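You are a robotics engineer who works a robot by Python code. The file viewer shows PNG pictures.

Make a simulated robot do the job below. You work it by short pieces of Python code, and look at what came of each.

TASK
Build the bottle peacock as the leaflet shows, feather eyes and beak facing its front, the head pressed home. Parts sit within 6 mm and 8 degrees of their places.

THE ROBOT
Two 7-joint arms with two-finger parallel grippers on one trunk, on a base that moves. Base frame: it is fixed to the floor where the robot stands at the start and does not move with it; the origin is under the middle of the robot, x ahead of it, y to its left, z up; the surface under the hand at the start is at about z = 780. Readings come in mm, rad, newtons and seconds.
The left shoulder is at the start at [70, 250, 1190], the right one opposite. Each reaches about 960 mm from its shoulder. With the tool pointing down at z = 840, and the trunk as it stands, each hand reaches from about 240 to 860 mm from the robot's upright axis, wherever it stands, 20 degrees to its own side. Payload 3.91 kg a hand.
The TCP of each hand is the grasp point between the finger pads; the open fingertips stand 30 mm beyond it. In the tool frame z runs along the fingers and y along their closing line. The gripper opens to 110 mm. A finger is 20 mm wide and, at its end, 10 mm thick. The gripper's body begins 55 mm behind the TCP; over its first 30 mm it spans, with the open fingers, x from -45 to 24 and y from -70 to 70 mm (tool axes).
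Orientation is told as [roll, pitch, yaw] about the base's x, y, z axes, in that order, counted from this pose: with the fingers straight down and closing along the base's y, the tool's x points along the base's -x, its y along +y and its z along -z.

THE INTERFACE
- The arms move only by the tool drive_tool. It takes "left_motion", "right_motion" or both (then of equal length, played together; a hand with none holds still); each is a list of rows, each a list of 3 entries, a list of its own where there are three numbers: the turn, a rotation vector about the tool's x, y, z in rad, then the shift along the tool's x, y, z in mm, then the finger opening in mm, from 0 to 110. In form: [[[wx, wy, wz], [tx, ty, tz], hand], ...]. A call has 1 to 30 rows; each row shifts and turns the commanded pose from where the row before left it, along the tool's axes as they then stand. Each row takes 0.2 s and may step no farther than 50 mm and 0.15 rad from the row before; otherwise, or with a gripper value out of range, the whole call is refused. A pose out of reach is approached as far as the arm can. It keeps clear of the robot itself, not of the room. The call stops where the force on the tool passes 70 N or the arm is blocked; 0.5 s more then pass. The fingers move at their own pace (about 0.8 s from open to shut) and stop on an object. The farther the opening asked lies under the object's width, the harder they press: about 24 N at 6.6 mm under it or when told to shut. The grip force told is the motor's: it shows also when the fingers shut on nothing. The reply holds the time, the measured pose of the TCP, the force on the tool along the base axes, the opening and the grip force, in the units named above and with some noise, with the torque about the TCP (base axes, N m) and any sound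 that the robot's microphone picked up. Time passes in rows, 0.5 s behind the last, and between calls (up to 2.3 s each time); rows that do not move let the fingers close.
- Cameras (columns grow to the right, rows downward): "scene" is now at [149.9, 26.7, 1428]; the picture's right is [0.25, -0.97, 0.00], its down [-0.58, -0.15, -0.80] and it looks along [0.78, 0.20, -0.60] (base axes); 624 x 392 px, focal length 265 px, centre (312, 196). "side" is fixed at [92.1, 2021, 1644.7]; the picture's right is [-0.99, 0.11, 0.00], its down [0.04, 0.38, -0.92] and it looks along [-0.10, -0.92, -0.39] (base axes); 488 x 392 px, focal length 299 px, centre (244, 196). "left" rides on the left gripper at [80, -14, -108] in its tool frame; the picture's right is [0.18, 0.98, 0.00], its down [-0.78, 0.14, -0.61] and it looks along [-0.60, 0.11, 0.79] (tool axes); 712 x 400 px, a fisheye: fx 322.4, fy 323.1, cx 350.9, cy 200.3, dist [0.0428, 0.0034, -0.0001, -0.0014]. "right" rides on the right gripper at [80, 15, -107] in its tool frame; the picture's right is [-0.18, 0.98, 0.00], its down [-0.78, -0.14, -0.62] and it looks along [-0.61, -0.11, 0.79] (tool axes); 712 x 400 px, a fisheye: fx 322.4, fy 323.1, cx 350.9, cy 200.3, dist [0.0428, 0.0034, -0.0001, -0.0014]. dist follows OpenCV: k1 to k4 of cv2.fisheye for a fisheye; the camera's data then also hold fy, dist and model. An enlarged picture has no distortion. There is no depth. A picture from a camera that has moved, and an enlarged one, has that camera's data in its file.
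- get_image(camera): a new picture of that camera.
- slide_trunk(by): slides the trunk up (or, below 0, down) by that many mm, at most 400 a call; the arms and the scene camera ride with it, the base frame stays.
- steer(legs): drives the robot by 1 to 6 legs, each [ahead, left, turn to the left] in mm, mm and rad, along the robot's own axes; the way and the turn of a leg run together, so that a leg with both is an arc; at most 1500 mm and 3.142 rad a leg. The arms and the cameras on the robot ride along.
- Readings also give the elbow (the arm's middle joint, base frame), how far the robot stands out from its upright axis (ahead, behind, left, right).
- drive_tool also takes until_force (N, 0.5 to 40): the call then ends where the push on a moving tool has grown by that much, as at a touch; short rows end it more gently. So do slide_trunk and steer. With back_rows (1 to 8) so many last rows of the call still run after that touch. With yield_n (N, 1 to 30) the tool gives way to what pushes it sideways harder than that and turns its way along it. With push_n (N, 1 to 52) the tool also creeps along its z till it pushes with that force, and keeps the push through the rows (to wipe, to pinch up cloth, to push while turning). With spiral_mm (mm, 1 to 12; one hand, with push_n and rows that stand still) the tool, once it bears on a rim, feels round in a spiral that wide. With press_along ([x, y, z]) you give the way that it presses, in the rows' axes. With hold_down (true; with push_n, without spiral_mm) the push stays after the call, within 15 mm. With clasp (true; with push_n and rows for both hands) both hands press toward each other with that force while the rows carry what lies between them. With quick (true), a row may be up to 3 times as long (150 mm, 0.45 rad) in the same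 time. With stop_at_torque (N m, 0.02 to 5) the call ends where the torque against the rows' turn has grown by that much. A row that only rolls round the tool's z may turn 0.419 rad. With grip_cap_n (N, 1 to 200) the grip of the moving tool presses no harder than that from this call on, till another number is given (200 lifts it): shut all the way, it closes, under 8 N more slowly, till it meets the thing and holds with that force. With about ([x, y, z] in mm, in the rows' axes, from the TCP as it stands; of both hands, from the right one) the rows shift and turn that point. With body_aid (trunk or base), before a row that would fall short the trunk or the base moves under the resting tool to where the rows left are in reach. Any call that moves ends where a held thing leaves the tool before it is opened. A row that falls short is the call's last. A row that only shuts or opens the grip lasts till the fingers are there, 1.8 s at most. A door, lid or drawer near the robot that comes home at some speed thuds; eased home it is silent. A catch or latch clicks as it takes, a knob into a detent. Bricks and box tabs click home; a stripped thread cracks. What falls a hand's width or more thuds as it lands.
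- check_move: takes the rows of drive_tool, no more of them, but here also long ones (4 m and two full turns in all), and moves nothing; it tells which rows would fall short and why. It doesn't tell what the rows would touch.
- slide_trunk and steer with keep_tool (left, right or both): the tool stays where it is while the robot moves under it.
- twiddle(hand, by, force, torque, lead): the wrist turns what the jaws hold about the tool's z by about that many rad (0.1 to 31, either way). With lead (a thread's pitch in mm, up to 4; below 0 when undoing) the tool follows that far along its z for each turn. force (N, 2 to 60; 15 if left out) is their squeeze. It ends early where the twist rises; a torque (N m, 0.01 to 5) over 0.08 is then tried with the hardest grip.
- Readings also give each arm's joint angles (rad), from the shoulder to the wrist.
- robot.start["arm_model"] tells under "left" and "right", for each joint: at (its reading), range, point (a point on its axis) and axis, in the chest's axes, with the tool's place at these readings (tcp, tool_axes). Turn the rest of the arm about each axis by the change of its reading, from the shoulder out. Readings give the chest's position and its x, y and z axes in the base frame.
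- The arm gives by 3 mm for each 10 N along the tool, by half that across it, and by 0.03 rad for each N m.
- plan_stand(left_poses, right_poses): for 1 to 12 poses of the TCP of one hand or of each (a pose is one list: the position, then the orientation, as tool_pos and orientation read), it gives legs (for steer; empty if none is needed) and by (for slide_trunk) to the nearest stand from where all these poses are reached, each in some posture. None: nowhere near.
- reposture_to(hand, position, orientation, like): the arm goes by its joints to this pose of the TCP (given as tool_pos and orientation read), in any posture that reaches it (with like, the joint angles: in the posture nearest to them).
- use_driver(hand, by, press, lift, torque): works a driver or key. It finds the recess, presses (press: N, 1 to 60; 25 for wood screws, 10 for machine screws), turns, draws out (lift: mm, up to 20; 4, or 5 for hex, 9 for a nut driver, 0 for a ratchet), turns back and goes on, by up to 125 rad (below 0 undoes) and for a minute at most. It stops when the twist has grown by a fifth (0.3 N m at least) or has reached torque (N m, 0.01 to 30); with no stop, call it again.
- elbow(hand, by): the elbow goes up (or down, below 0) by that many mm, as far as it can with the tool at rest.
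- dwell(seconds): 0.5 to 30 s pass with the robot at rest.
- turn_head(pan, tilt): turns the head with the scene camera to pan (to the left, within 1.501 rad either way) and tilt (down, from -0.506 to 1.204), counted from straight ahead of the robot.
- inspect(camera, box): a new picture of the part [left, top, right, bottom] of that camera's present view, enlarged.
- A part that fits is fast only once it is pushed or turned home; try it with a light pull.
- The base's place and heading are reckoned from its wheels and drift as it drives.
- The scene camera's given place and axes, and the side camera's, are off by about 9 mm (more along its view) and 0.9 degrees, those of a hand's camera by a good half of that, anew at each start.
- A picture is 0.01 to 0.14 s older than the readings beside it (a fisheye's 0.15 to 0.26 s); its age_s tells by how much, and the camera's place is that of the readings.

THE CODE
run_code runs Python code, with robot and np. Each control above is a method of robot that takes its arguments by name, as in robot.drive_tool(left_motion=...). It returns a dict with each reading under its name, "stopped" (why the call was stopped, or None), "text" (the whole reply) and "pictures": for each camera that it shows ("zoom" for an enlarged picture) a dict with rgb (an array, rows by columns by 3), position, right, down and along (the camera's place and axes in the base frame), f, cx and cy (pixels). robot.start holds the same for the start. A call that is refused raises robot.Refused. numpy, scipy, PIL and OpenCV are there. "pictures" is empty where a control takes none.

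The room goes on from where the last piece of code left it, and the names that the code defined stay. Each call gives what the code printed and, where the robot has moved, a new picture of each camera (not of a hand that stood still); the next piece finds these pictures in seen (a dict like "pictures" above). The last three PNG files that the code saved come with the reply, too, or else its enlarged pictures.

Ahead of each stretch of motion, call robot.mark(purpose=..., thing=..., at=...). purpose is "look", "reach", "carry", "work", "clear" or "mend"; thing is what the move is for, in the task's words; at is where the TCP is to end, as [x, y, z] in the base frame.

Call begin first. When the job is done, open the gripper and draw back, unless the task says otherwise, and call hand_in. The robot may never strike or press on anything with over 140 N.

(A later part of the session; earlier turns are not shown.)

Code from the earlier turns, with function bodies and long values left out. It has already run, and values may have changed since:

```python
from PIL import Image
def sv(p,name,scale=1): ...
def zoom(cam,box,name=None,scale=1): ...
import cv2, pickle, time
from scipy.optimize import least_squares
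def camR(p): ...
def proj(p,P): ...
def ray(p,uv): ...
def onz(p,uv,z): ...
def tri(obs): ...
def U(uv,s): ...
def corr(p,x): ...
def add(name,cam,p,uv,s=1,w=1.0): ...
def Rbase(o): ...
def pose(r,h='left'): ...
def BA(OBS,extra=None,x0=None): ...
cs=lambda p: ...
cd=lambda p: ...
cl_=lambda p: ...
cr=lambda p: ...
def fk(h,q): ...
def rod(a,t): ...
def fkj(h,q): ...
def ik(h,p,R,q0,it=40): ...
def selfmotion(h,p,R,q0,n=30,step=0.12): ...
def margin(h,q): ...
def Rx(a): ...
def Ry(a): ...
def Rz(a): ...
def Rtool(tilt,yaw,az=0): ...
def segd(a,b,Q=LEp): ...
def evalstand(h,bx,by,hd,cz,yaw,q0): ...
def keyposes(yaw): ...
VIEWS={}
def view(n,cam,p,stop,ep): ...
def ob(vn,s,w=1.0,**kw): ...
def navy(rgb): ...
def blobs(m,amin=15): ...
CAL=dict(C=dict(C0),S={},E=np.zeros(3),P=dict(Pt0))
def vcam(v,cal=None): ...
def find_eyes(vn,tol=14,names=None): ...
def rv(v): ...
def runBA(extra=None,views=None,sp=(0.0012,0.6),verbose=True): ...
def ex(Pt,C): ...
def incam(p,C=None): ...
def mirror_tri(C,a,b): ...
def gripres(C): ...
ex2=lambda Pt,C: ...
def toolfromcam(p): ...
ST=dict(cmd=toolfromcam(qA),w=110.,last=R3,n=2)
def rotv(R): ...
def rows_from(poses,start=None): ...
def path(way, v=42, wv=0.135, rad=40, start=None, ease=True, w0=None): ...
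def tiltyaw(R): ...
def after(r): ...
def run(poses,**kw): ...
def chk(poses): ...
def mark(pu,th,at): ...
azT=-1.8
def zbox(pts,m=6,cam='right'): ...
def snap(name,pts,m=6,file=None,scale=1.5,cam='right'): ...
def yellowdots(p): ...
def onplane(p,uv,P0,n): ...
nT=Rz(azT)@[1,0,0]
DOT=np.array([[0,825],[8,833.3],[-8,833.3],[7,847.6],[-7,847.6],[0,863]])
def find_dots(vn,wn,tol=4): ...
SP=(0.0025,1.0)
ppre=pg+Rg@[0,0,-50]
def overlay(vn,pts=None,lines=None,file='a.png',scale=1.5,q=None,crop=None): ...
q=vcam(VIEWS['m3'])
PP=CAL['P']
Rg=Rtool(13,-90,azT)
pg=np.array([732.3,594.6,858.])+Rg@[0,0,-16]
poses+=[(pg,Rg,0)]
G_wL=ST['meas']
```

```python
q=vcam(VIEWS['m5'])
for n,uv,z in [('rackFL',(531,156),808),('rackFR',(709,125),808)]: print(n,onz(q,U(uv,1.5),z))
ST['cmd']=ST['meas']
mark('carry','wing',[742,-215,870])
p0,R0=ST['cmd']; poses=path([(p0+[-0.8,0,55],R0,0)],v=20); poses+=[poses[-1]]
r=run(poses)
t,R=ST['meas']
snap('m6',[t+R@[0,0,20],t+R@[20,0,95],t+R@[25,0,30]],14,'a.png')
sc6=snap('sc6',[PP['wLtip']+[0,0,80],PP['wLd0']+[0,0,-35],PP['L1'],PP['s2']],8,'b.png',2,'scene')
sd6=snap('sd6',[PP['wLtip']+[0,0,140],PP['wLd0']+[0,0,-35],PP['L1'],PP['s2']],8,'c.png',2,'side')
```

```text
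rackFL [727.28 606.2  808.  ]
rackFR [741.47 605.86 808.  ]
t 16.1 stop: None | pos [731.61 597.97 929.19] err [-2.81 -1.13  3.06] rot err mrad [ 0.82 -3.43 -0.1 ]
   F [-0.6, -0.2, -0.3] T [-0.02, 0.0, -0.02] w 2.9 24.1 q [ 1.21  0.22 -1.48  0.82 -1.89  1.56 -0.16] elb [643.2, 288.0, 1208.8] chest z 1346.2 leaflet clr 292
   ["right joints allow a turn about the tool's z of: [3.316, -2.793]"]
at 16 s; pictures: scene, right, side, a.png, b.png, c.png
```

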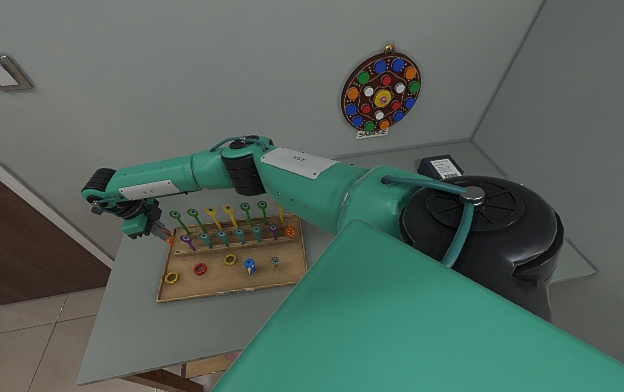

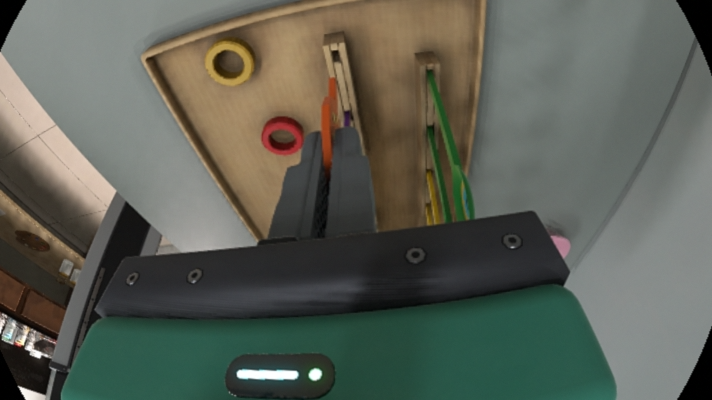

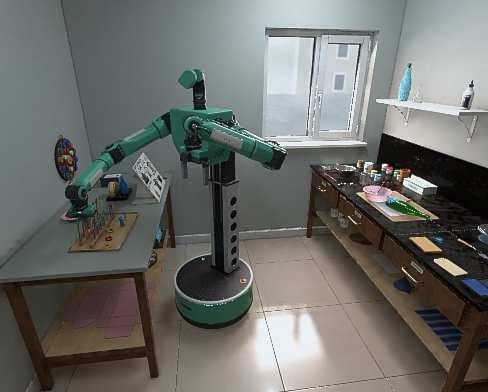

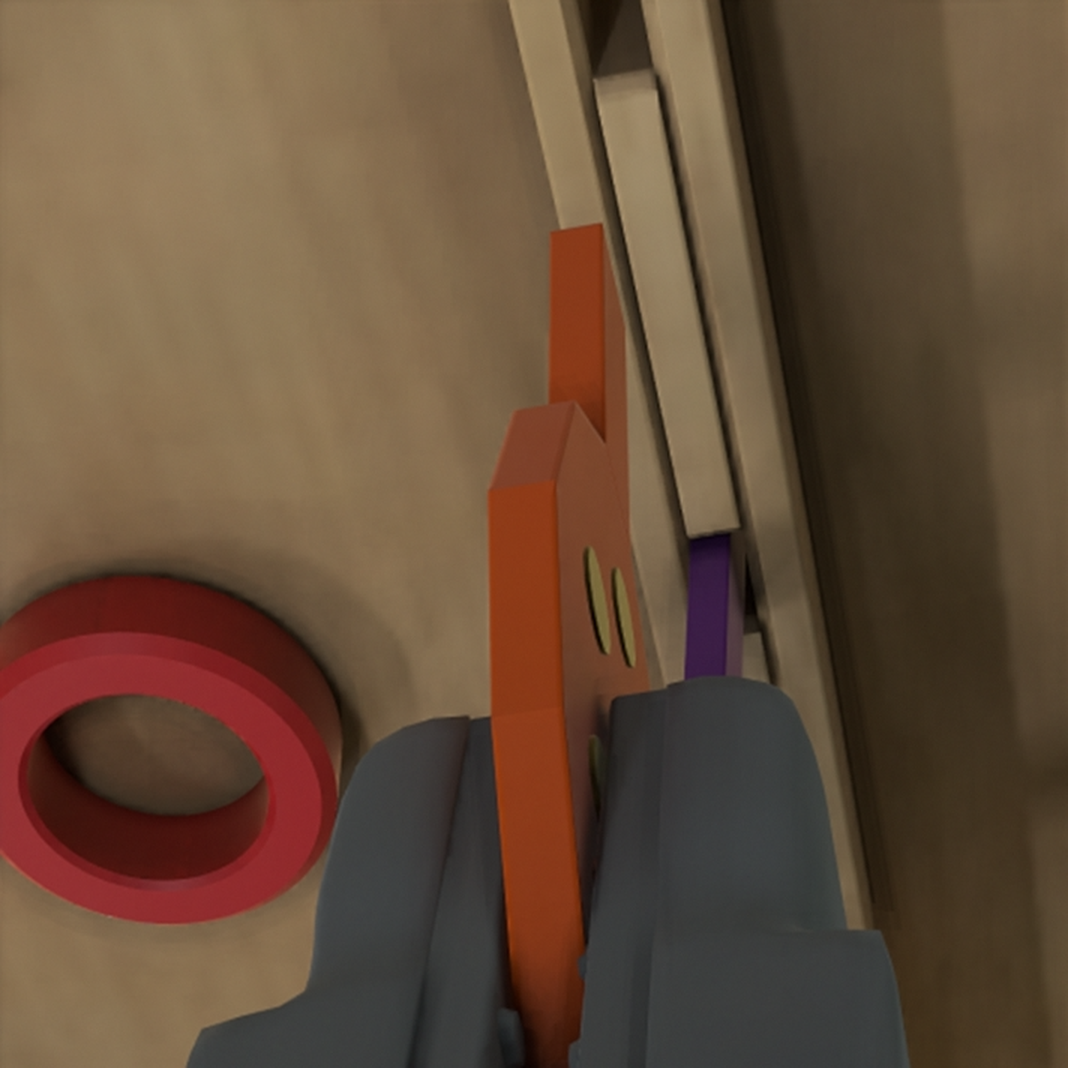

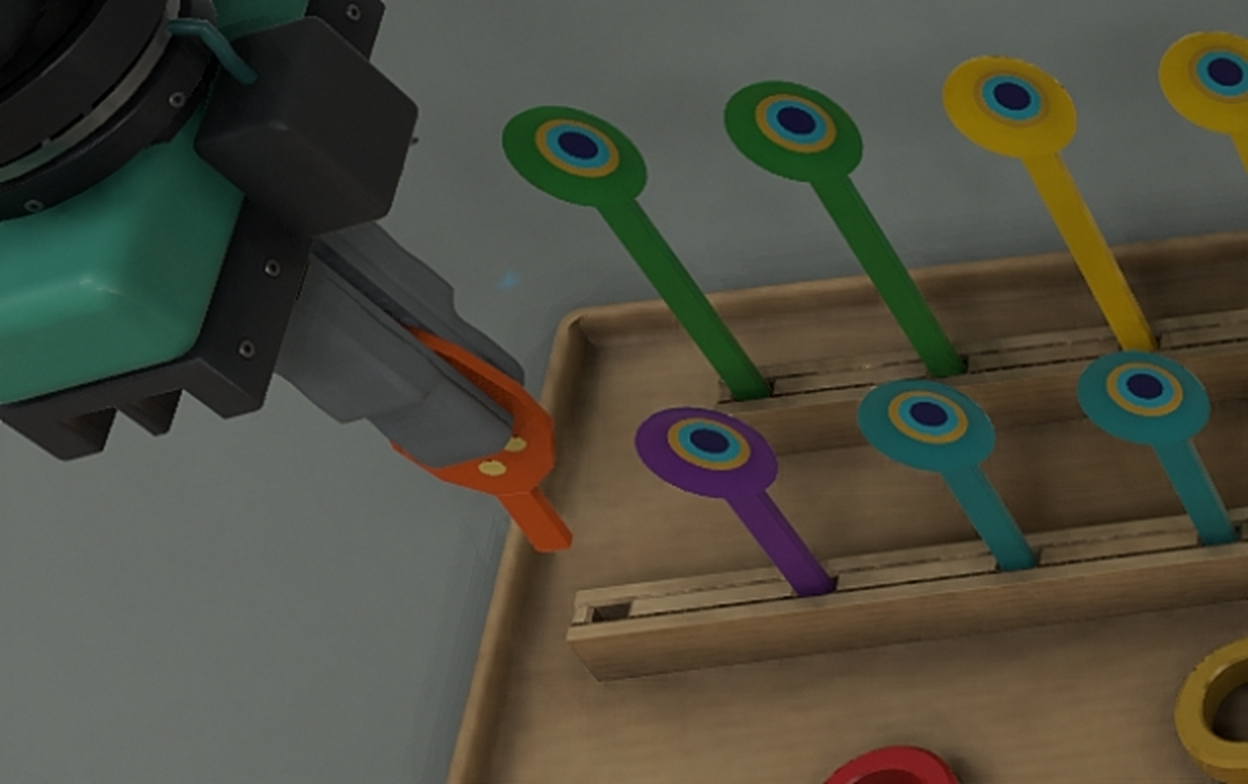

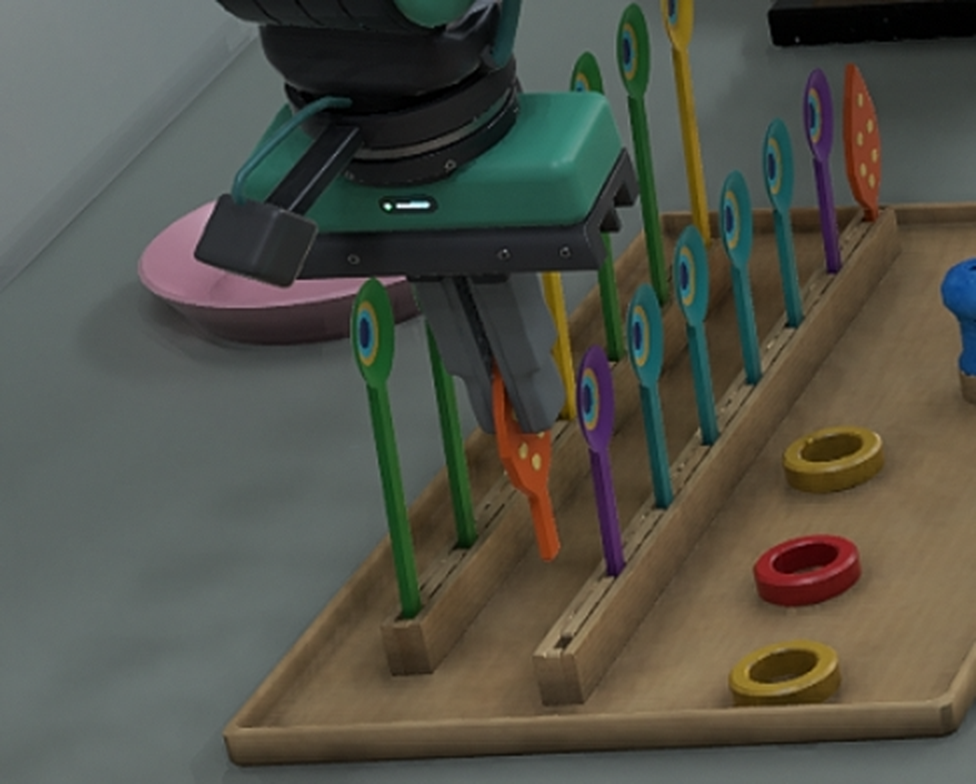

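```python
def pnp(vn,sr=0.004,st=2.0,verbose=True,P=None):
    v=VIEWS[vn]; P=P or CAL['P']; q0=corr(v['p'],CAL['C'][v['cam']]); ns=[n for n in v['obs'] if n in P]
    X=np.array([P[n] for n in ns]); uv=np.array([v['obs'][n][0] for n in ns]); w=np.array([v['obs'][n][1] for n in ns])
    f=lambda x: np.r_[((proj(corr(q0,x),X)-uv)*w[:,None]/0.8).ravel(),x[:3]/sr,x[3:]/st]
    s=least_squares(f,np.zeros(6),loss='soft_l1',f_scale=2,x_scale=[.002]*3+[1]*3); CAL['S'][v['stop']]=s.x
    if verbose: print(vn,'pnp',s.x[:3]*1000,s.x[3:],'res',dict(zip(ns,np.round(proj(corr(q0,s.x),X)-uv,1).tolist())))
    return corr(q0,s.x)
find_eyes('sc6'); q=pnp('sc6')
P0=np.array([729.5,597,860])
for n,uv in dict(tl=(537,551),tr=(566,550),d0=(491,467),d2=(516,445),shl=(497,495),shr=(535,488)).items(): print(n,onplane(q,U(uv,2),P0,nT))
for n,uv in dict(tl=(537,551),tr=(566,550)).items(): print(n,tri([(q,U(uv,2)),(vcam(VIEWS['sd6']),U((556,559),2))]))
for n,a,b in [('rackFLtop',(568,638),(552,655)),('rackFLbot',(599,680),(582,703)),('rackBLtop',(575,592),(533,655))]:
    print(n,tri([(q,U(a,2)),(vcam(VIEWS['sd6']),U(b if n!='rackFLtop' else (575,655),2))]))
qi=incam(VIEWS['m6']['p'])
for n,uv,y in [('tipF',(552,232),-1.75),('tipB',(602,223),1.75),('tipBfar',(626,320),1.75),('d1',(597,601),1.9),('d0',(624,617),1.9),('c1F',(489,490),-1.75),('c1B',(554,481),1.75),('c2F',(514,410),-1.75),('c2B',(574,401),1.75)]:
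    print(n,onplane(qi,U(uv,1.5),np.array([0,y,0.]),np.array([0,1.,0])),[onz(qi,U(uv,1.5),z) for z in (40,85)])
t,R=G_wL
print('pred from grasp',[R.T@(np.array([734.4,596.8,z])-t) for z in (786,823.3,881.2)])
```

```text
sc6 pnp [ 0.07 -0.88  0.32] [-0.23  0.49  1.31] res {'s1': [0.2, -0.8], 's2': [-0.0, -0.7], 's3': [0.2, 0.1], 'L1': [-0.4, 0.2], 'L2': [-0.1, 0.3], 'L3': [-0.2, 0.4], 'L4': [0.3, 0.3]}
tl [729.54 598.15 842.5 ]
tr [729.33 591.59 841.37]
d0 [729.41 594.07 880.59]
d2 [729.13 585.22 888.33]
shl [729.51 597.41 868.66]
shr [729.22 588.08 869.67]
tl (array([727.31, 597.31, 843.27]), [1.4, 1.4])
tr (array([729.24, 591.99, 839.99]), [0.9, 0.9])
rackFLtop (array([725.16, 603.81, 805.74]), [1.3, 1.3])
rackFLbot (array([725.59, 604.16, 784.68]), [0.5, 0.5])
rackBLtop (array([739.19, 604.1 , 806.48]), [0.6, 0.6])
tipF [19.67 -1.75 81.58] [array([31.41,  3.08, 40.  ]), array([18.71, -2.15, 85.  ])]
tipB [19.98  1.75 80.56] [array([31.42,  5.73, 40.  ]), array([18.72,  1.31, 85.  ])]
tipBfar [12.35  1.75 84.14] [array([26.34,  6.  , 40.  ]), array([12.07,  1.67, 85.  ])]
d1 [12.97  1.9  35.85] [array([11.22,  1.37, 40.  ]), array([-7.73, -4.39, 85.  ])]
d0 [ 7.2  1.9 46.6] [array([10.03,  2.69, 40.  ]), array([-9.29, -2.67, 85.  ])]
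c1F [21.9  -1.75 30.89] [array([18.52, -3.2 , 40.  ]), array([  1.84, -10.38,  85.  ])]
c1B [22.09  1.75 30.15] [array([18.43,  0.42, 40.  ]), array([ 1.71, -5.63, 85.  ])]
c2F [20.56 -1.75 46.04] [array([22.63, -0.88, 40.  ]), array([ 7.22, -7.34, 85.  ])]
c2B [20.71  1.75 45.44] [array([22.57,  2.41, 40.  ]), array([ 7.14, -3.03, 85.  ])]
pred from grasp [array([16.43, -0.43, 83.57]), array([ 8.24, -0.57, 47.18]), array([-4.48, -0.8 , -9.31])]
at 16 s; pictures: none, as the robot has not moved
```

```python
azP=2.8
ST['cmd']=ST['meas']; p0,R0=ST['cmd']
poses=path([([728,560,1040],Rtool(10,-90,azT),0),([738,20,1050],Rtool(0,-90,azP),0)],rad=70); poses+=[poses[-1]]
print(len(poses),chk(poses))
r=run(poses)
PP=CAL['P']
box=[PP['neck'],PP['neck']+[0,-70,-110],PP['neck']+[0,70,-110],PP['neck']+[90,70,-110],PP['neck']+[90,-70,-60]]
snap('n1',box,8,'a.png',1.6)
```

```text
18 every row is in reach
t 20.7 stop: None | pos [ 741.76   22.77 1047.6 ] err [ 3.76  2.77 -2.4 ] rot err mrad [-2.48 -0.19  3.91]
   F [0.2, 0.2, -0.9] T [-0.04, 0.01, 0.06] w 2.9 23.5 q [ 1.    1.84 -1.42  2.06 -1.64  1.15 -0.62] elb [537.3, -250.4, 1391.6] chest z 1340.9 leaflet clr 232
   ["right joints allow a turn about the tool's z of: [3.491, -2.269]"]
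at 21 s; pictures: scene, right, side, a.png
```

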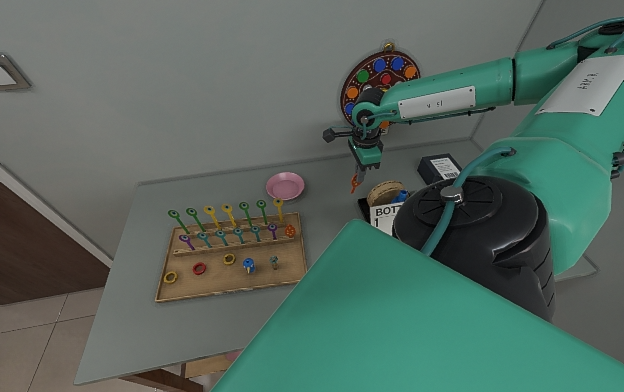

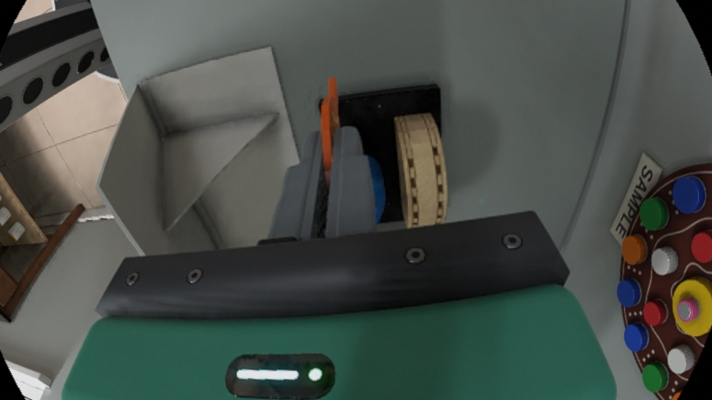

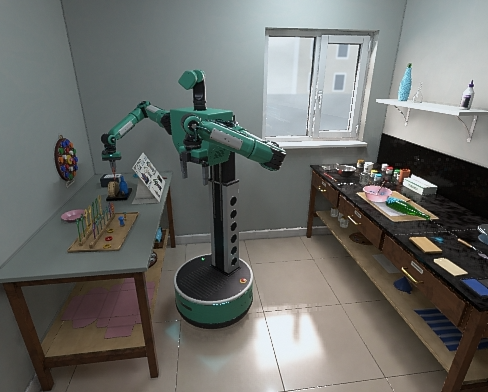

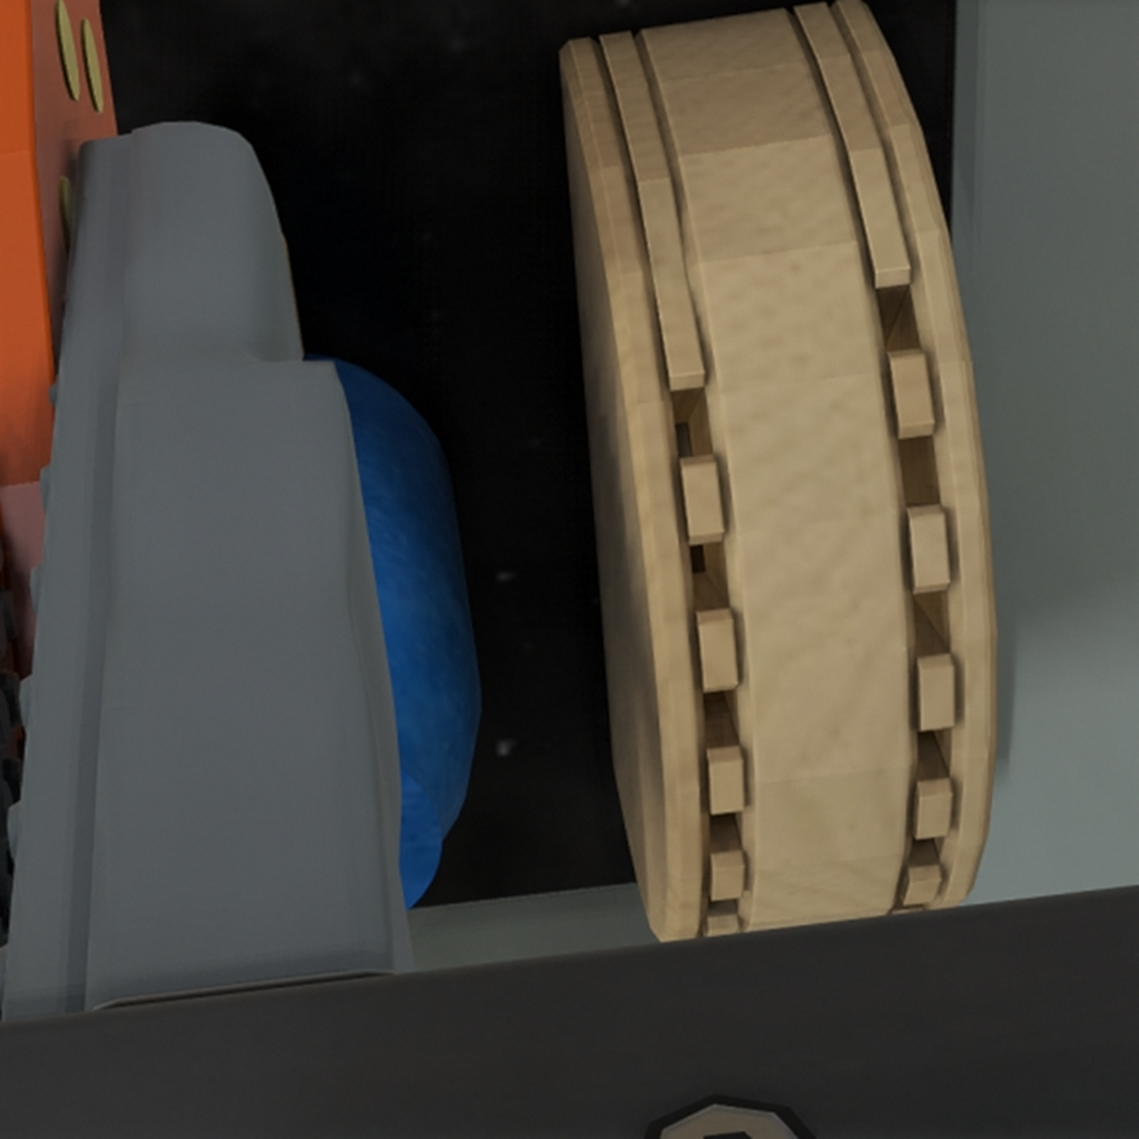

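```python
def crop(p,box,file,scale=4,grid=10):
    x0,y0,x1,y1=box; im=cv2.resize(p['rgb'][y0:y1,x0:x1],None,fx=scale,fy=scale,interpolation=cv2.INTER_CUBIC)
    Image.fromarray(im).save(file)
n1=VIEWS['n1']['p']; print(n1['f'])
crop(n1,(390,150,640,400),'a.png',4)
crop(n1,(390,350,640,600),'b.png',4)
n1s=snap('n1s',box+[ST['meas'][0]],6,'c.png',2,'scene')
n1b=snap('n1b',[PP['standBL'],PP['baseBLtop'],PP['sp1'],PP['baseFLtop']],10)
```

```text
1604.9
at 21 s; pictures: a.png, b.png, c.png
```

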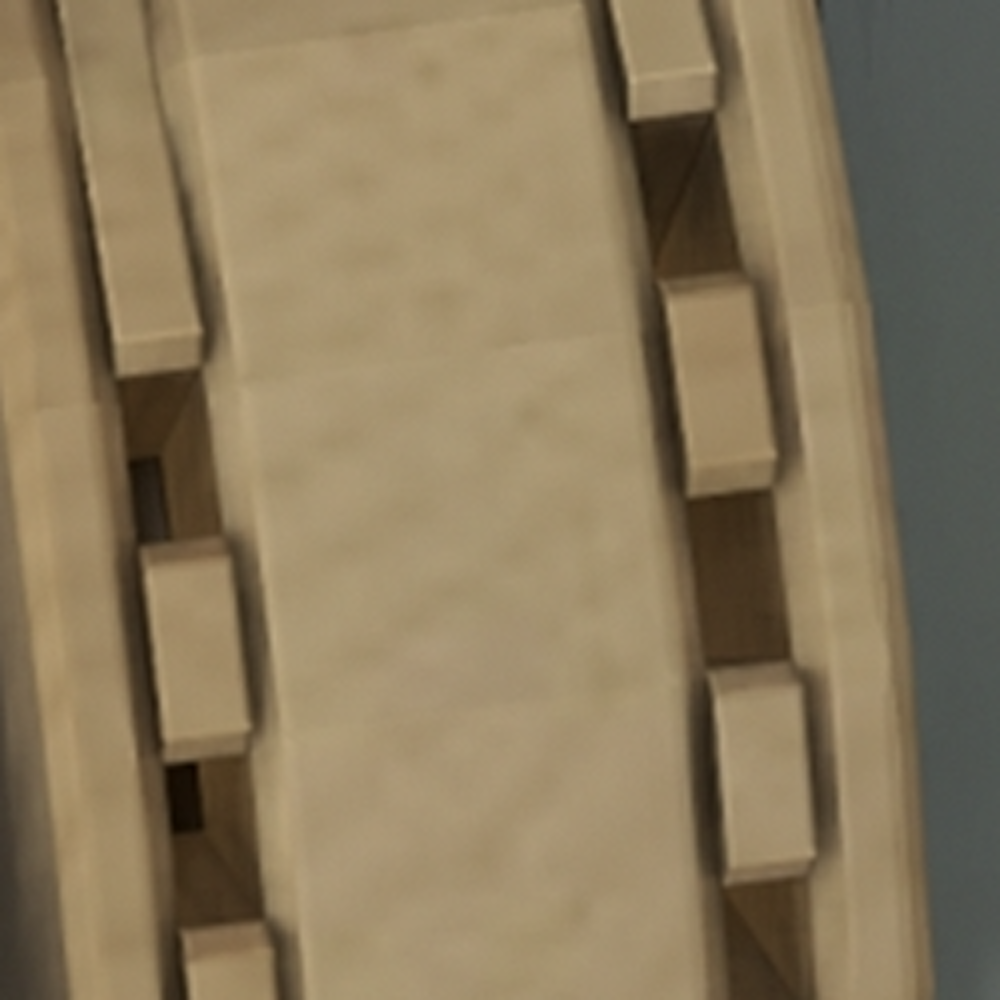

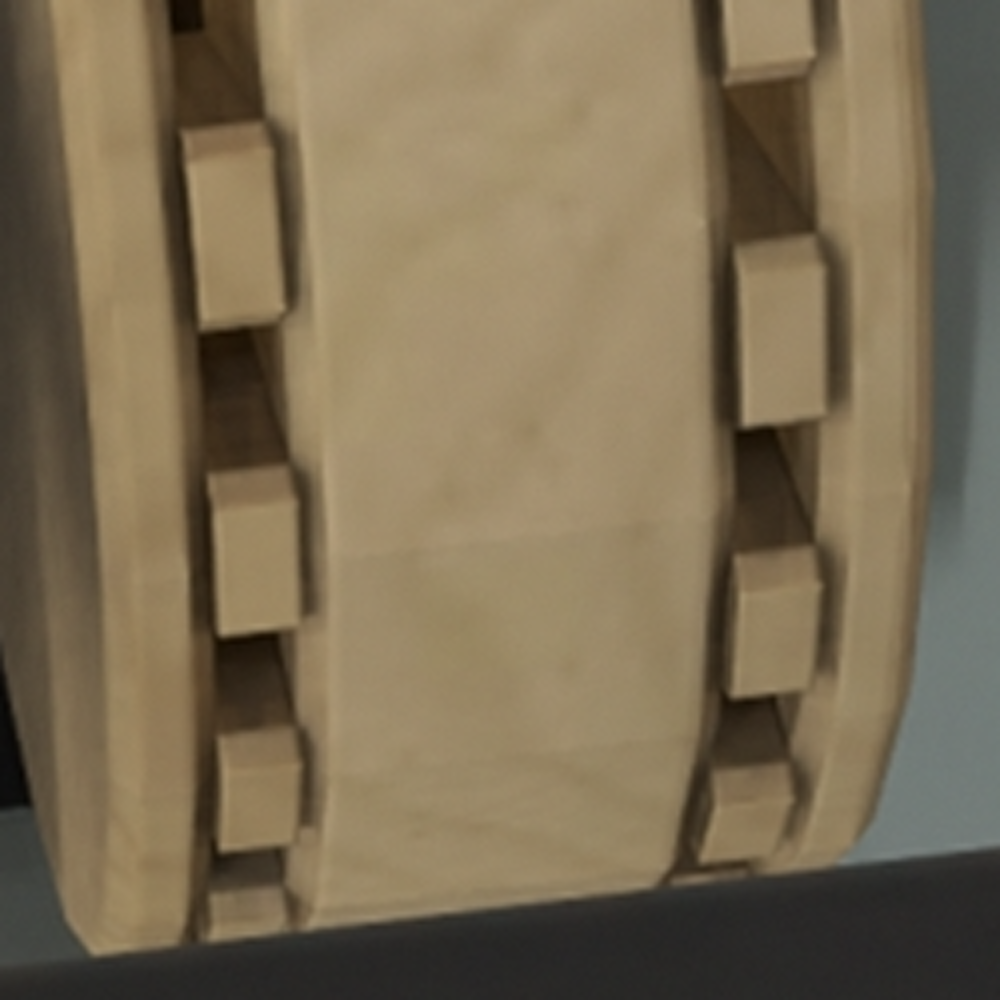

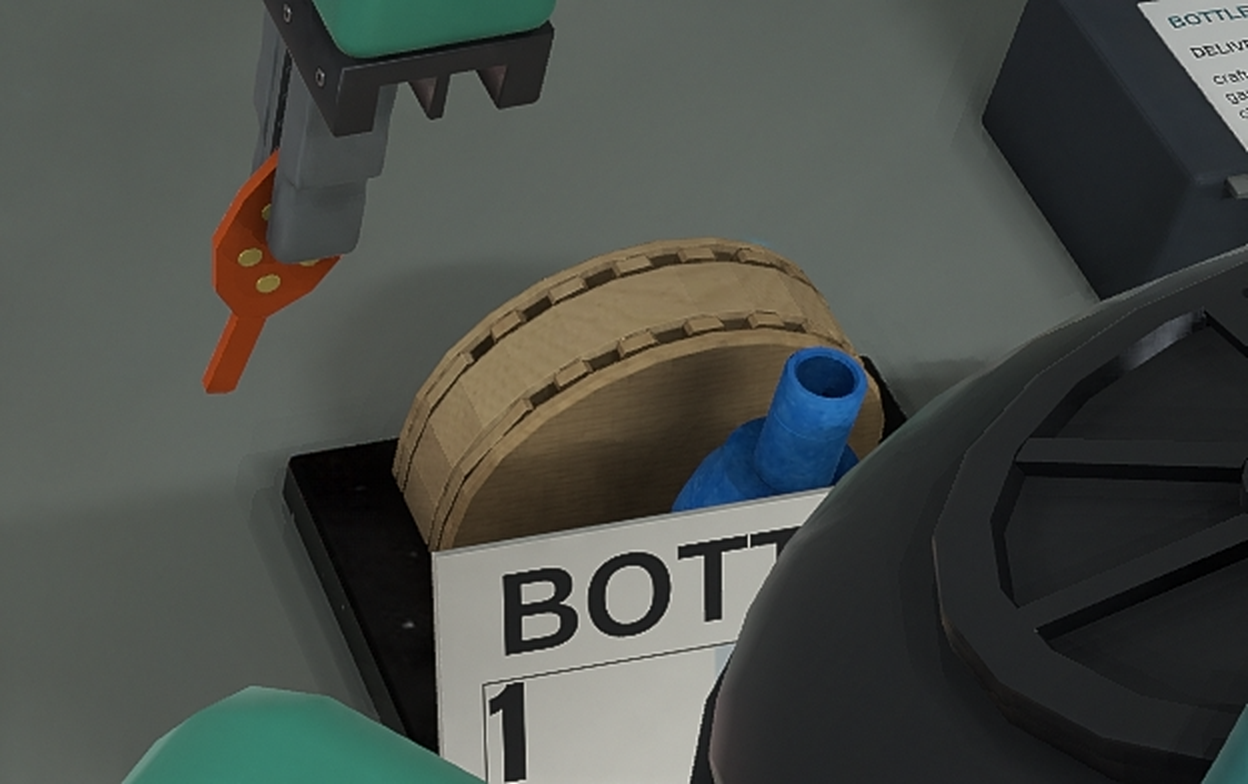

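```python
ST['cmd']=ST['meas']
poses=path([([743,-185,1045],Rtool(-12,-90,azP),0)]); poses+=[poses[-1]]
r=run(poses)
box=[PP['neck']+[0,-70,-110],PP['neck']+[90,70,-110],PP['neck']+[90,-70,-110],PP['neck']+[90,0,-50]]
n2=snap('n2',box,8,'a.png',1.6)
n2b=snap('n2b',[PP['neck'],PP['sock'],PP['baseFLtop'],PP['baseBLtop'],PP['standBL'],PP['neck']+[-40,-70,-110]],8,'b.png',1.6)
```

```text
t 22.6 stop: None | pos [ 740.21 -185.56 1046.36] err [-2.79 -0.56  1.36] rot err mrad [-3.72 -4.07 -0.77]
   F [-0.1, -0.7, -0.8] T [0.01, -0.03, 0.0] w 2.9 24.1 q [ 1.16  2.15 -1.73  1.74 -1.18  1.   -1.46] elb [427.2, -296.9, 1416.2] chest z 1340.5 leaflet clr 224
   ["right joints allow a turn about the tool's z of: [6.109, -1.571]"]
at 23 s; pictures: scene, right, side, a.png, b.png
```

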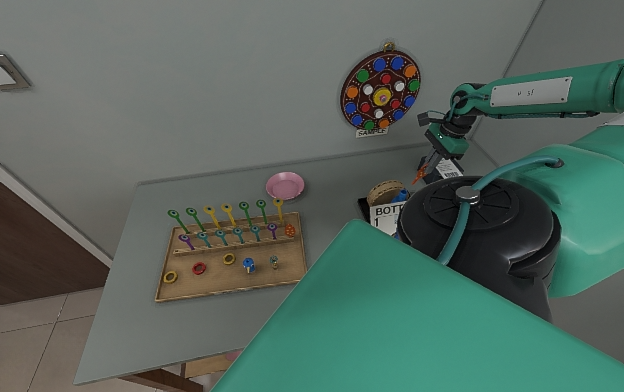

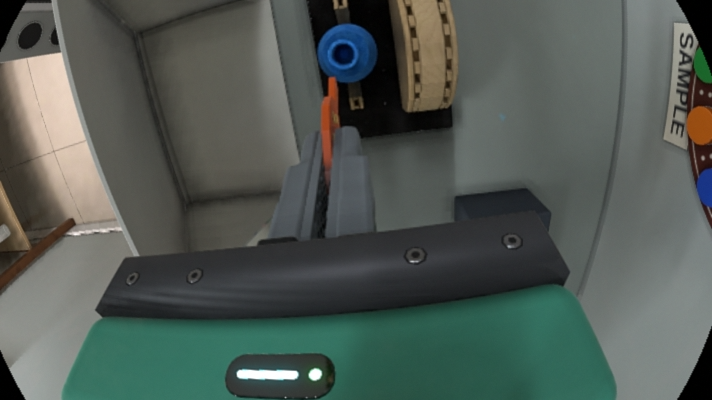

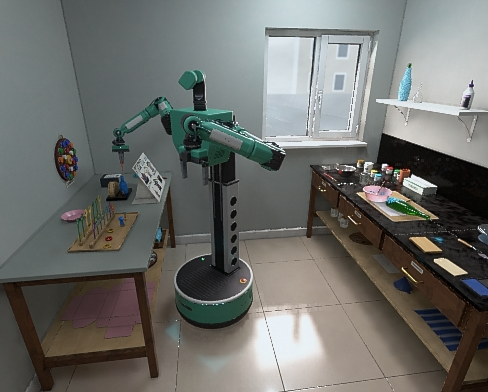

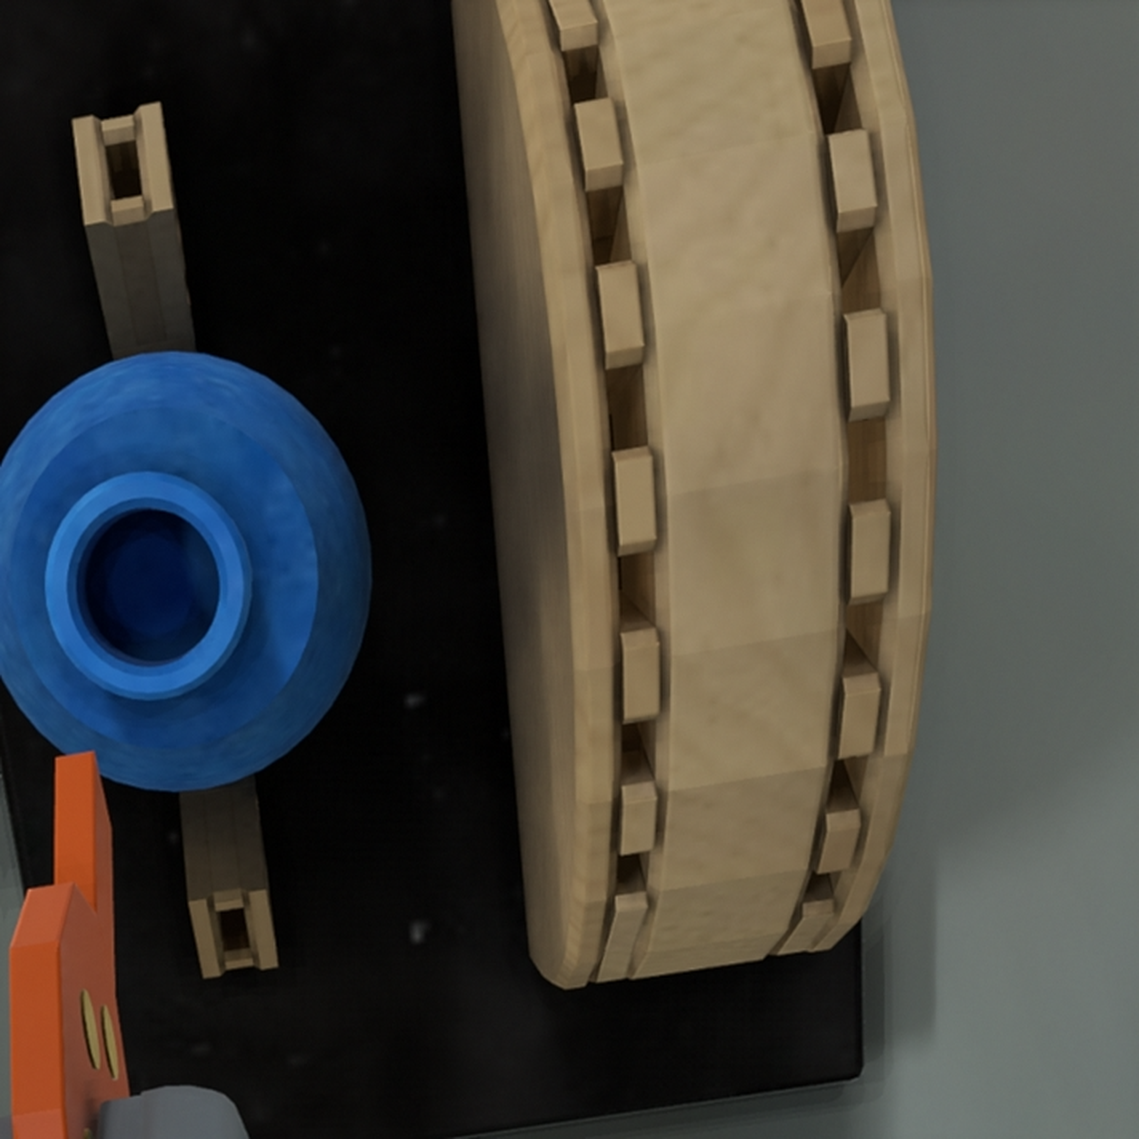

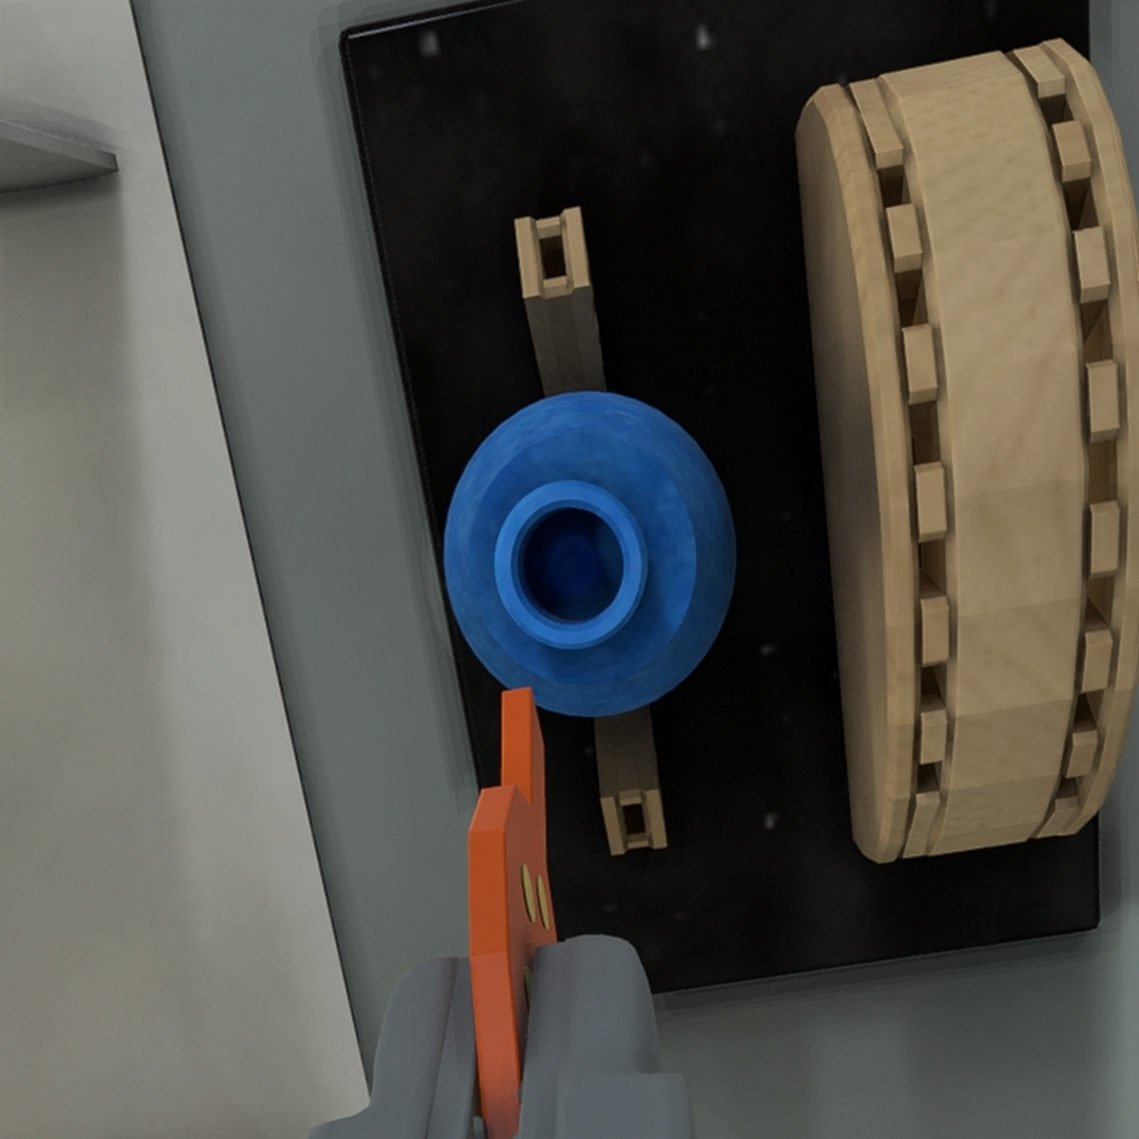

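```python
MP=dict(ox=742.,oy=-134.5,yaw=2.8,xF=57.,xB=84.,zc=808.,Rt=68.,dB=15.,dF=15.,w=9.,t=5.,ys=52.,zs=828.6,aS=35.,ws=17.,ts=12.,zN=928.4)
def Wp(X,M=None):
    M=M or MP; return np.array(X,float)@Rz(M['yaw']).T+[M['ox'],M['oy'],0]
def slotang(n,M=None):
    M=M or MP; k=int(n[1])
    return (4-k)*M['dB'] if n[0]=='B' else (3.5-k)*M['dF']
def slotframe(n,M=None):
    # local throat centre, outward axis, width direction (toward +y)
    M=M or MP
    if n[0]=='S':
        sg=1 if n[1]=='L' else -1; a=np.radians(sg*M['aS']); c=np.array([0,sg*M['ys'],M['zs']])
        return c,np.array([0,np.sin(a),np.cos(a)]),np.array([0,np.cos(a),-np.sin(a)])
    a=np.radians(slotang(n,M)); u=np.array([0,np.sin(a),np.cos(a)])
    return np.array([M['x'+n[0]],0,M['zc']])+M['Rt']*u,u,np.array([0,np.cos(a),-np.sin(a)])
EX=np.array([1.,0,0])
def mpt(n,M=None):
    M=M or MP
    if n=='neck': return np.array([0,0,M['zN']])
    c,u,wd=slotframe(n[:2],M); sy=1 if n[2]=='+' else -1; sx=-1 if n[3]=='f' else 1
    w,t=(M['ws'],M['ts']) if n[0]=='S' else (M['w'],M['t'])
    return c+sy*w/2*wd+sx*t/2*EX
MO={}
def mo(vn,s,org,d,w=1):
    for k,uv in d.items():
        if k=='neck': MO.setdefault(vn,{})[k]=(U(uv,s)+org,w)
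        else:
            for c,x in zip('fb',uv): MO.setdefault(vn,{})[k+c]=(U(x,s)+org,w)
mo('n1',4,(390,150),{'F1+':((118,377),(198,367)),'F1-':((141,545),(221,537)),'F2+':((165,762),(246,754)),'F2-':((180,930),(263,922)),'B1+':((631,121),(713,110)),'B1-':((660,282),(741,273)),'B2+':((688,498),(772,490)),'B2-':((707,669),(790,661)),'B3+':((726,885),(808,877))})
mo('n1',4,(390,350),{'F3-':((207,472),(289,464)),'F4-':((217,735),(293,727)),'B3-':((733,241),(815,234)),'B4-':((733,553),(813,546)),'B5-':((711,767),(788,760))})
mo('n2',1.6,(0,0),{'SL+':((72,119),(161,101)),'SL-':((84,225),(175,207)),'SR+':((189,900),(267,890)),'SR-':((203,978),(277,967)),'neck':(149,584),
 'F1+':((561,52),(595,46)),'F2+':((586,192),(621,186)),'F2-':((597,266),(633,261)),'F3+':((607,369),(642,364)),'F3-':((613,452),(648,447)),'F4+':((619,556),(654,552)),'F4-':((621,632),(655,628)),'F5-':((620,785),(653,782)),'F6-':((616,896),(646,892)),
 'B2+':((814,68),(849,62)),'B3+':((838,232),(873,226)),'B3-':((845,314),(881,309)),'B4+':((849,421),(884,416)),'B4-':((849,504),(885,499)),'B5+':((847,604),(882,599)),'B5-':((842,676),(876,672)),'B6-':((826,814),(858,810))},0.7)
mo('pA',1.6,(0,0),{'SL+':((803,275),(817,337)),'SL-':((720,318),(737,380)),'SR+':((210,420),(229,479)),'SR-':((141,407),(162,470)),'neck':(402,696)},0.7)
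mo('pB',1.6,(0,0),{'SL+':((730,482),(747,523)),'SL-':((659,487),(677,529)),'neck':(203,612)},0.7)
mo('n1s',2,(0,0),{'neck':(826,372)},0.7)
def fitmodel(free,extra=None,sr=0.003,st=1.2):
    vs=list(MO); stops=sorted({VIEWS[v]['stop'] for v in vs},key=str)
    base={}
    for v in vs:
        sv_=CAL['S'].get(VIEWS[v]['stop']); 
        if VIEWS[v]['ep']==1: CAL['S'].pop(VIEWS[v]['stop'],None)
        base[v]=vcam(VIEWS[v])
    def res(x,det=False):
        M=dict(MP); M.update(zip(free,x[:len(free)])); r=[]; D={}
        for v in vs:
            j=len(free)+6*stops.index(VIEWS[v]['stop']); q=corr(base[v],x[j:j+6]); ns=list(MO[v])
            e=proj(q,Wp([mpt(n,M) for n in ns],M))-np.array([MO[v][n][0] for n in ns]); D[v]=dict(zip(ns,e)); r.append((e*np.array([MO[v][n][1] for n in ns])[:,None]/0.5).ravel())
        r.append(x[len(free):]/np.tile([sr]*3+[st]*3,len(stops)))
        return D if det else np.concatenate(r)
    s=least_squares(res,np.r_[[MP[k] for k in free],np.zeros(6*len(stops))],loss='soft_l1',f_scale=2,x_scale=np.r_[np.ones(len(free)),np.tile([.002]*3+[1]*3,len(stops))])
    MP.update(zip(free,s.x[:len(free)])); sd=np.sqrt(np.diag(np.linalg.pinv(s.jac.T@s.jac)))
    print({k:(round(float(MP[k]),2),round(float(e),2)) for k,e in zip(free,sd)})
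    for j,st_ in enumerate(stops):
        x=s.x[len(free)+6*j:][:6]; print(st_,x[:3]*1000,x[3:])
        if st_[1]>=2: CAL['S'][st_]=x
    D=res(s.x,True); print({k:round(float(np.sqrt(np.mean(np.array(list(d.values()))**2))),2) for k,d in D.items()})
    print('outl',[(k,n,e.round(1)) for k,d in D.items() for n,e in d.items() if np.linalg.norm(e)>1.6])
fitmodel(list(MP))
```

```text
{'ox': (744.93, 0.85), 'oy': (-136.58, 0.99), 'yaw': (2.29, 0.11), 'xF': (57.87, 0.36), 'xB': (85.92, 0.57), 'zc': (817.0, 2.87), 'Rt': (68.74, 0.69), 'dB': (16.9, 0.11), 'dF': (16.91, 0.11), 'w': (8.93, 0.08), 't': (4.2, 0.04), 'ys': (52.97, 0.21), 'zs': (825.79, 1.7), 'aS': (34.72, 0.75), 'ws': (17.03, 0.2), 'ts': (12.47, 0.12), 'zN': (925.22, 1.49)}
('left', 1) [-0.29  1.53 -0.36] [-0.01  0.05  0.44]
('right', 1) [-0.05 -0.51 -0.96] [-0.21  0.58 -0.57]
('right', 7) [-4.6   0.35  1.86] [-0.09  0.37 -0.32]
('right', 8) [ 2.67  0.89 -0.01] [-0.06 -0.25  0.6 ]
('scene', 7) [-2.14 -1.56  0.68] [-0.26  0.39  0.09]
{'n1': 0.29, 'n2': 0.6, 'pA': 1.05, 'pB': 0.77, 'n1s': 0.06}
outl [('n2', 'F1+b', array([ 1.4, -0.9])), ('n2', 'F4+b', array([-0.7, -1.5])), ('pA', 'SR+f', array([-2.6, -1. ])), ('pA', 'SR-b', array([ 1.8, -0.7]))]
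at 23 s; pictures: none, as the robot has not moved
```

```python
from scipy.ndimage import map_coordinates, gaussian_filter
MP.update(ch=1.3,wS=9.,tS=4.2)
SLOTS=['B%d'%i for i in range(1,8)]+['F%d'%i for i in range(1,7)]+['SL','SR']
FILLED=set()
def slotW(n,M=None):
    M=M or MP; c,u,wd=slotframe(n,M); R=Rz(M['yaw'])
    if n[0]=='S': c=c-M['ch']*u
    return Wp(c,M),R@u,R@wd,R@EX
def samples(q,M,slots,keys=None):
    # returns keys, points, inward directions (toward the dark side)
    out=[]
    for n in slots:
        c,u,wd,ex_=slotW(n,M); w,t=(M['wS'],M['tS']) if n[0]=='S' else (M['w'],M['t'])
        v=q['position']-c; bw=np.degrees(np.arctan2(v@wd,v@u)); bx=np.degrees(np.arctan2(v@ex_,v@u))
        for sg in (1,-1):
            for f in (-0.25,0,0.25): out.append(((n,'w',sg,f),c+sg*w/2*wd+f*t*ex_,-sg*wd,ex_,abs(bw)<62 and sg*bw<22 and abs(bx)<50))
            for f in (-0.25,0,0.25): out.append(((n,'t',sg,f),c+sg*t/2*ex_+f*w*wd,-sg*ex_,wd,abs(bw)<45 and sg*bx<22 and abs(bx)<60))
        if n[0]=='S':
            c2=c+M['ch']*u
            for sg in (1,-1):
                for f in (-0.35,-0.12,0.12,0.35): out.append(((n,'o',sg,f),c2+sg*M['ts']/2*ex_+f*M['ws']*wd,sg*ex_,wd,sg*bx<1 and abs(bw)<70))
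    if keys is not None:
        d={o[0]:o for o in out}; out=[d[k] for k in keys]
    else: out=[o for o in out if o[4]]
    return [o[0] for o in out],np.array([o[1] for o in out]),np.array([o[2] for o in out]),np.array([o[3] for o in out])
def woodmask(rgb):
    a=cv2.GaussianBlur(rgb,(0,0),1.0).astype(float); r,g,b=a[...,0],a[...,1],a[...,2]
    return ((g>0.58*r)&(g<0.95*r)&(b<0.85*r)&(b>0.25*r)&~((b<0.33*r)&(r>110)))|(a.max(2)<38)
def edgemeas(vn,q,slots,rng,coarse=0):
    p=VIEWS[vn]['p']; I=gaussian_filter(np.log(p['rgb'].astype(float).mean(2)+25),0.8); ok=woodmask(p['rgb']).astype(float)
    ks,X,Nn,T=samples(q,MP,slots); uv=proj(q,X); tg=proj(q,X+T*0.1)-uv; tg/=np.linalg.norm(tg,axis=1)[:,None]
    nn=np.c_[-tg[:,1],tg[:,0]]; nn*=np.sign(((proj(q,X+Nn*0.1)-uv)*nn).sum(1))[:,None]
    ppm=q['f']/np.mean((X-q['position'])@q['along'])
    S=lambda A,P_:map_coordinates(A,[P_[...,1],P_[...,0]],order=1,cval=0)
    sh=np.zeros(2)
    if coarse:
        g=np.arange(-coarse*ppm,coarse*ppm+.1,1.0); G=np.stack(np.meshgrid(g,g),-1).reshape(-1,2); Pp=uv[None]+G[:,None]
        sc=np.clip(S(I,Pp-2*nn)-S(I,Pp+2*nn),-0.4,0.4)*S(ok,Pp-2*nn)*S(ok,Pp+2*nn); sh=G[np.argmax(sc.sum(1))]
    t=np.arange(-rng*ppm-2,rng*ppm+2.01,0.25); Pp=(uv+sh)[:,None]+t[None,:,None]*nn[:,None]
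    prof=sum(S(I,Pp+k*tg[:,None]) for k in(-2,-1,0,1,2))/5; okk=np.minimum(S(ok,Pp+2*tg[:,None]),S(ok,Pp-2*tg[:,None])).min(1)>0.9
    lin=np.exp(prof); gr=(lin[:,:-6]-lin[:,6:]); tt=t[3:-3]; j=gr.argmax(1); st=(prof[:,:-6]-prof[:,6:])[np.arange(len(j)),j]
    good=okk&(st>0.07)&(j>1)&(j<len(tt)-2); out=[]
    for i in np.where(good)[0]:
        a,b,c=gr[i,j[i]-1:j[i]+2]; d=tt[j[i]]+0.25*0.5*(a-c)/(a-2*b+c-1e-9); out.append((ks[i],uv[i]+sh+d*nn[i],nn[i]))
    return out
EM={}
def edgeres(q,em,M):
    _,X,_,_=samples(q,M,sorted({e[0][0] for e in em}),[e[0] for e in em])
    return ((proj(q,X)-np.array([e[1] for e in em]))*np.array([e[2] for e in em])).sum(1)
def locate(vns,coarse=4,sr=0.004,st=2.0,verbose=True,init=None):
    if isinstance(vns,str): vns=[vns]
    stop=VIEWS[vns[0]]['stop']; x=np.zeros(6) if init is None else init
    if VIEWS[vns[0]]['ep']==0: x=CAL['S'][stop]
    slots=[s_ for s_ in SLOTS if s_ not in FILLED]
    for it,(rng,co) in enumerate([(0.9,coarse),(0.7,0),(0.5,0)]):
        CAL['S'][stop]=x
        for vn in vns: EM[vn]=edgemeas(vn,vcam(VIEWS[vn]),slots,rng,co)
        def f(x):
            CAL['S'][stop]=x; return np.concatenate([edgeres(vcam(VIEWS[vn]),EM[vn],MP)/0.6 for vn in vns if EM[vn]]+[x[:3]/sr,x[3:]/st])
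        s=least_squares(f,x,loss='soft_l1',x_scale=[.002]*3+[1]*3); x=s.x
    CAL['S'][stop]=x; e=s.fun[:-6]*0.6
    if verbose: print(vns,'n',len(e),'rms px %.2f med %.2f'%(np.sqrt(np.mean(e**2)),np.median(abs(e))),'corr',x[:3]*1000,x[3:])
    return vcam(VIEWS[vns[0]])
def slotlines(slots=None):
    L=[]
    for n in slots or SLOTS:
        c,u,wd,ex_=slotW(n); w,t=(MP['wS'],MP['tS']) if n[0]=='S' else (MP['w'],MP['t'])
        L.append(np.array([c+a*w/2*wd+b*t/2*ex_ for a,b in [(1,1),(1,-1),(-1,-1),(-1,1),(1,1)]]))
    a=np.linspace(0,2*np.pi,40); L.append(Wp(np.c_[11*np.cos(a),11*np.sin(a),0*a+MP['zN']]))
    return L
locate('n1'); locate(['n2','n2b']); locate(['pA','pI'],coarse=2)
overlay('n2',lines=slotlines(),file='a.png',scale=1.6); overlay('n1',lines=slotlines(),file='b.png',scale=1.6); overlay('pA',lines=slotlines(),file='c.png',scale=1.6)
```

```text
['n1'] n 82 rms px 0.71 med 0.35 corr [-4.88 -0.6   2.55] [0.43 0.19 0.4 ]
['n2', 'n2b'] n 252 rms px 0.65 med 0.33 corr [ 1.11 -0.31  0.98] [ 0.28 -0.83  0.63]
['pA', 'pI'] n 172 rms px 0.57 med 0.37 corr [7.42 1.64 2.71] [-1.67  5.34 -0.75]
at 23 s; pictures: a.png, b.png, c.png
```

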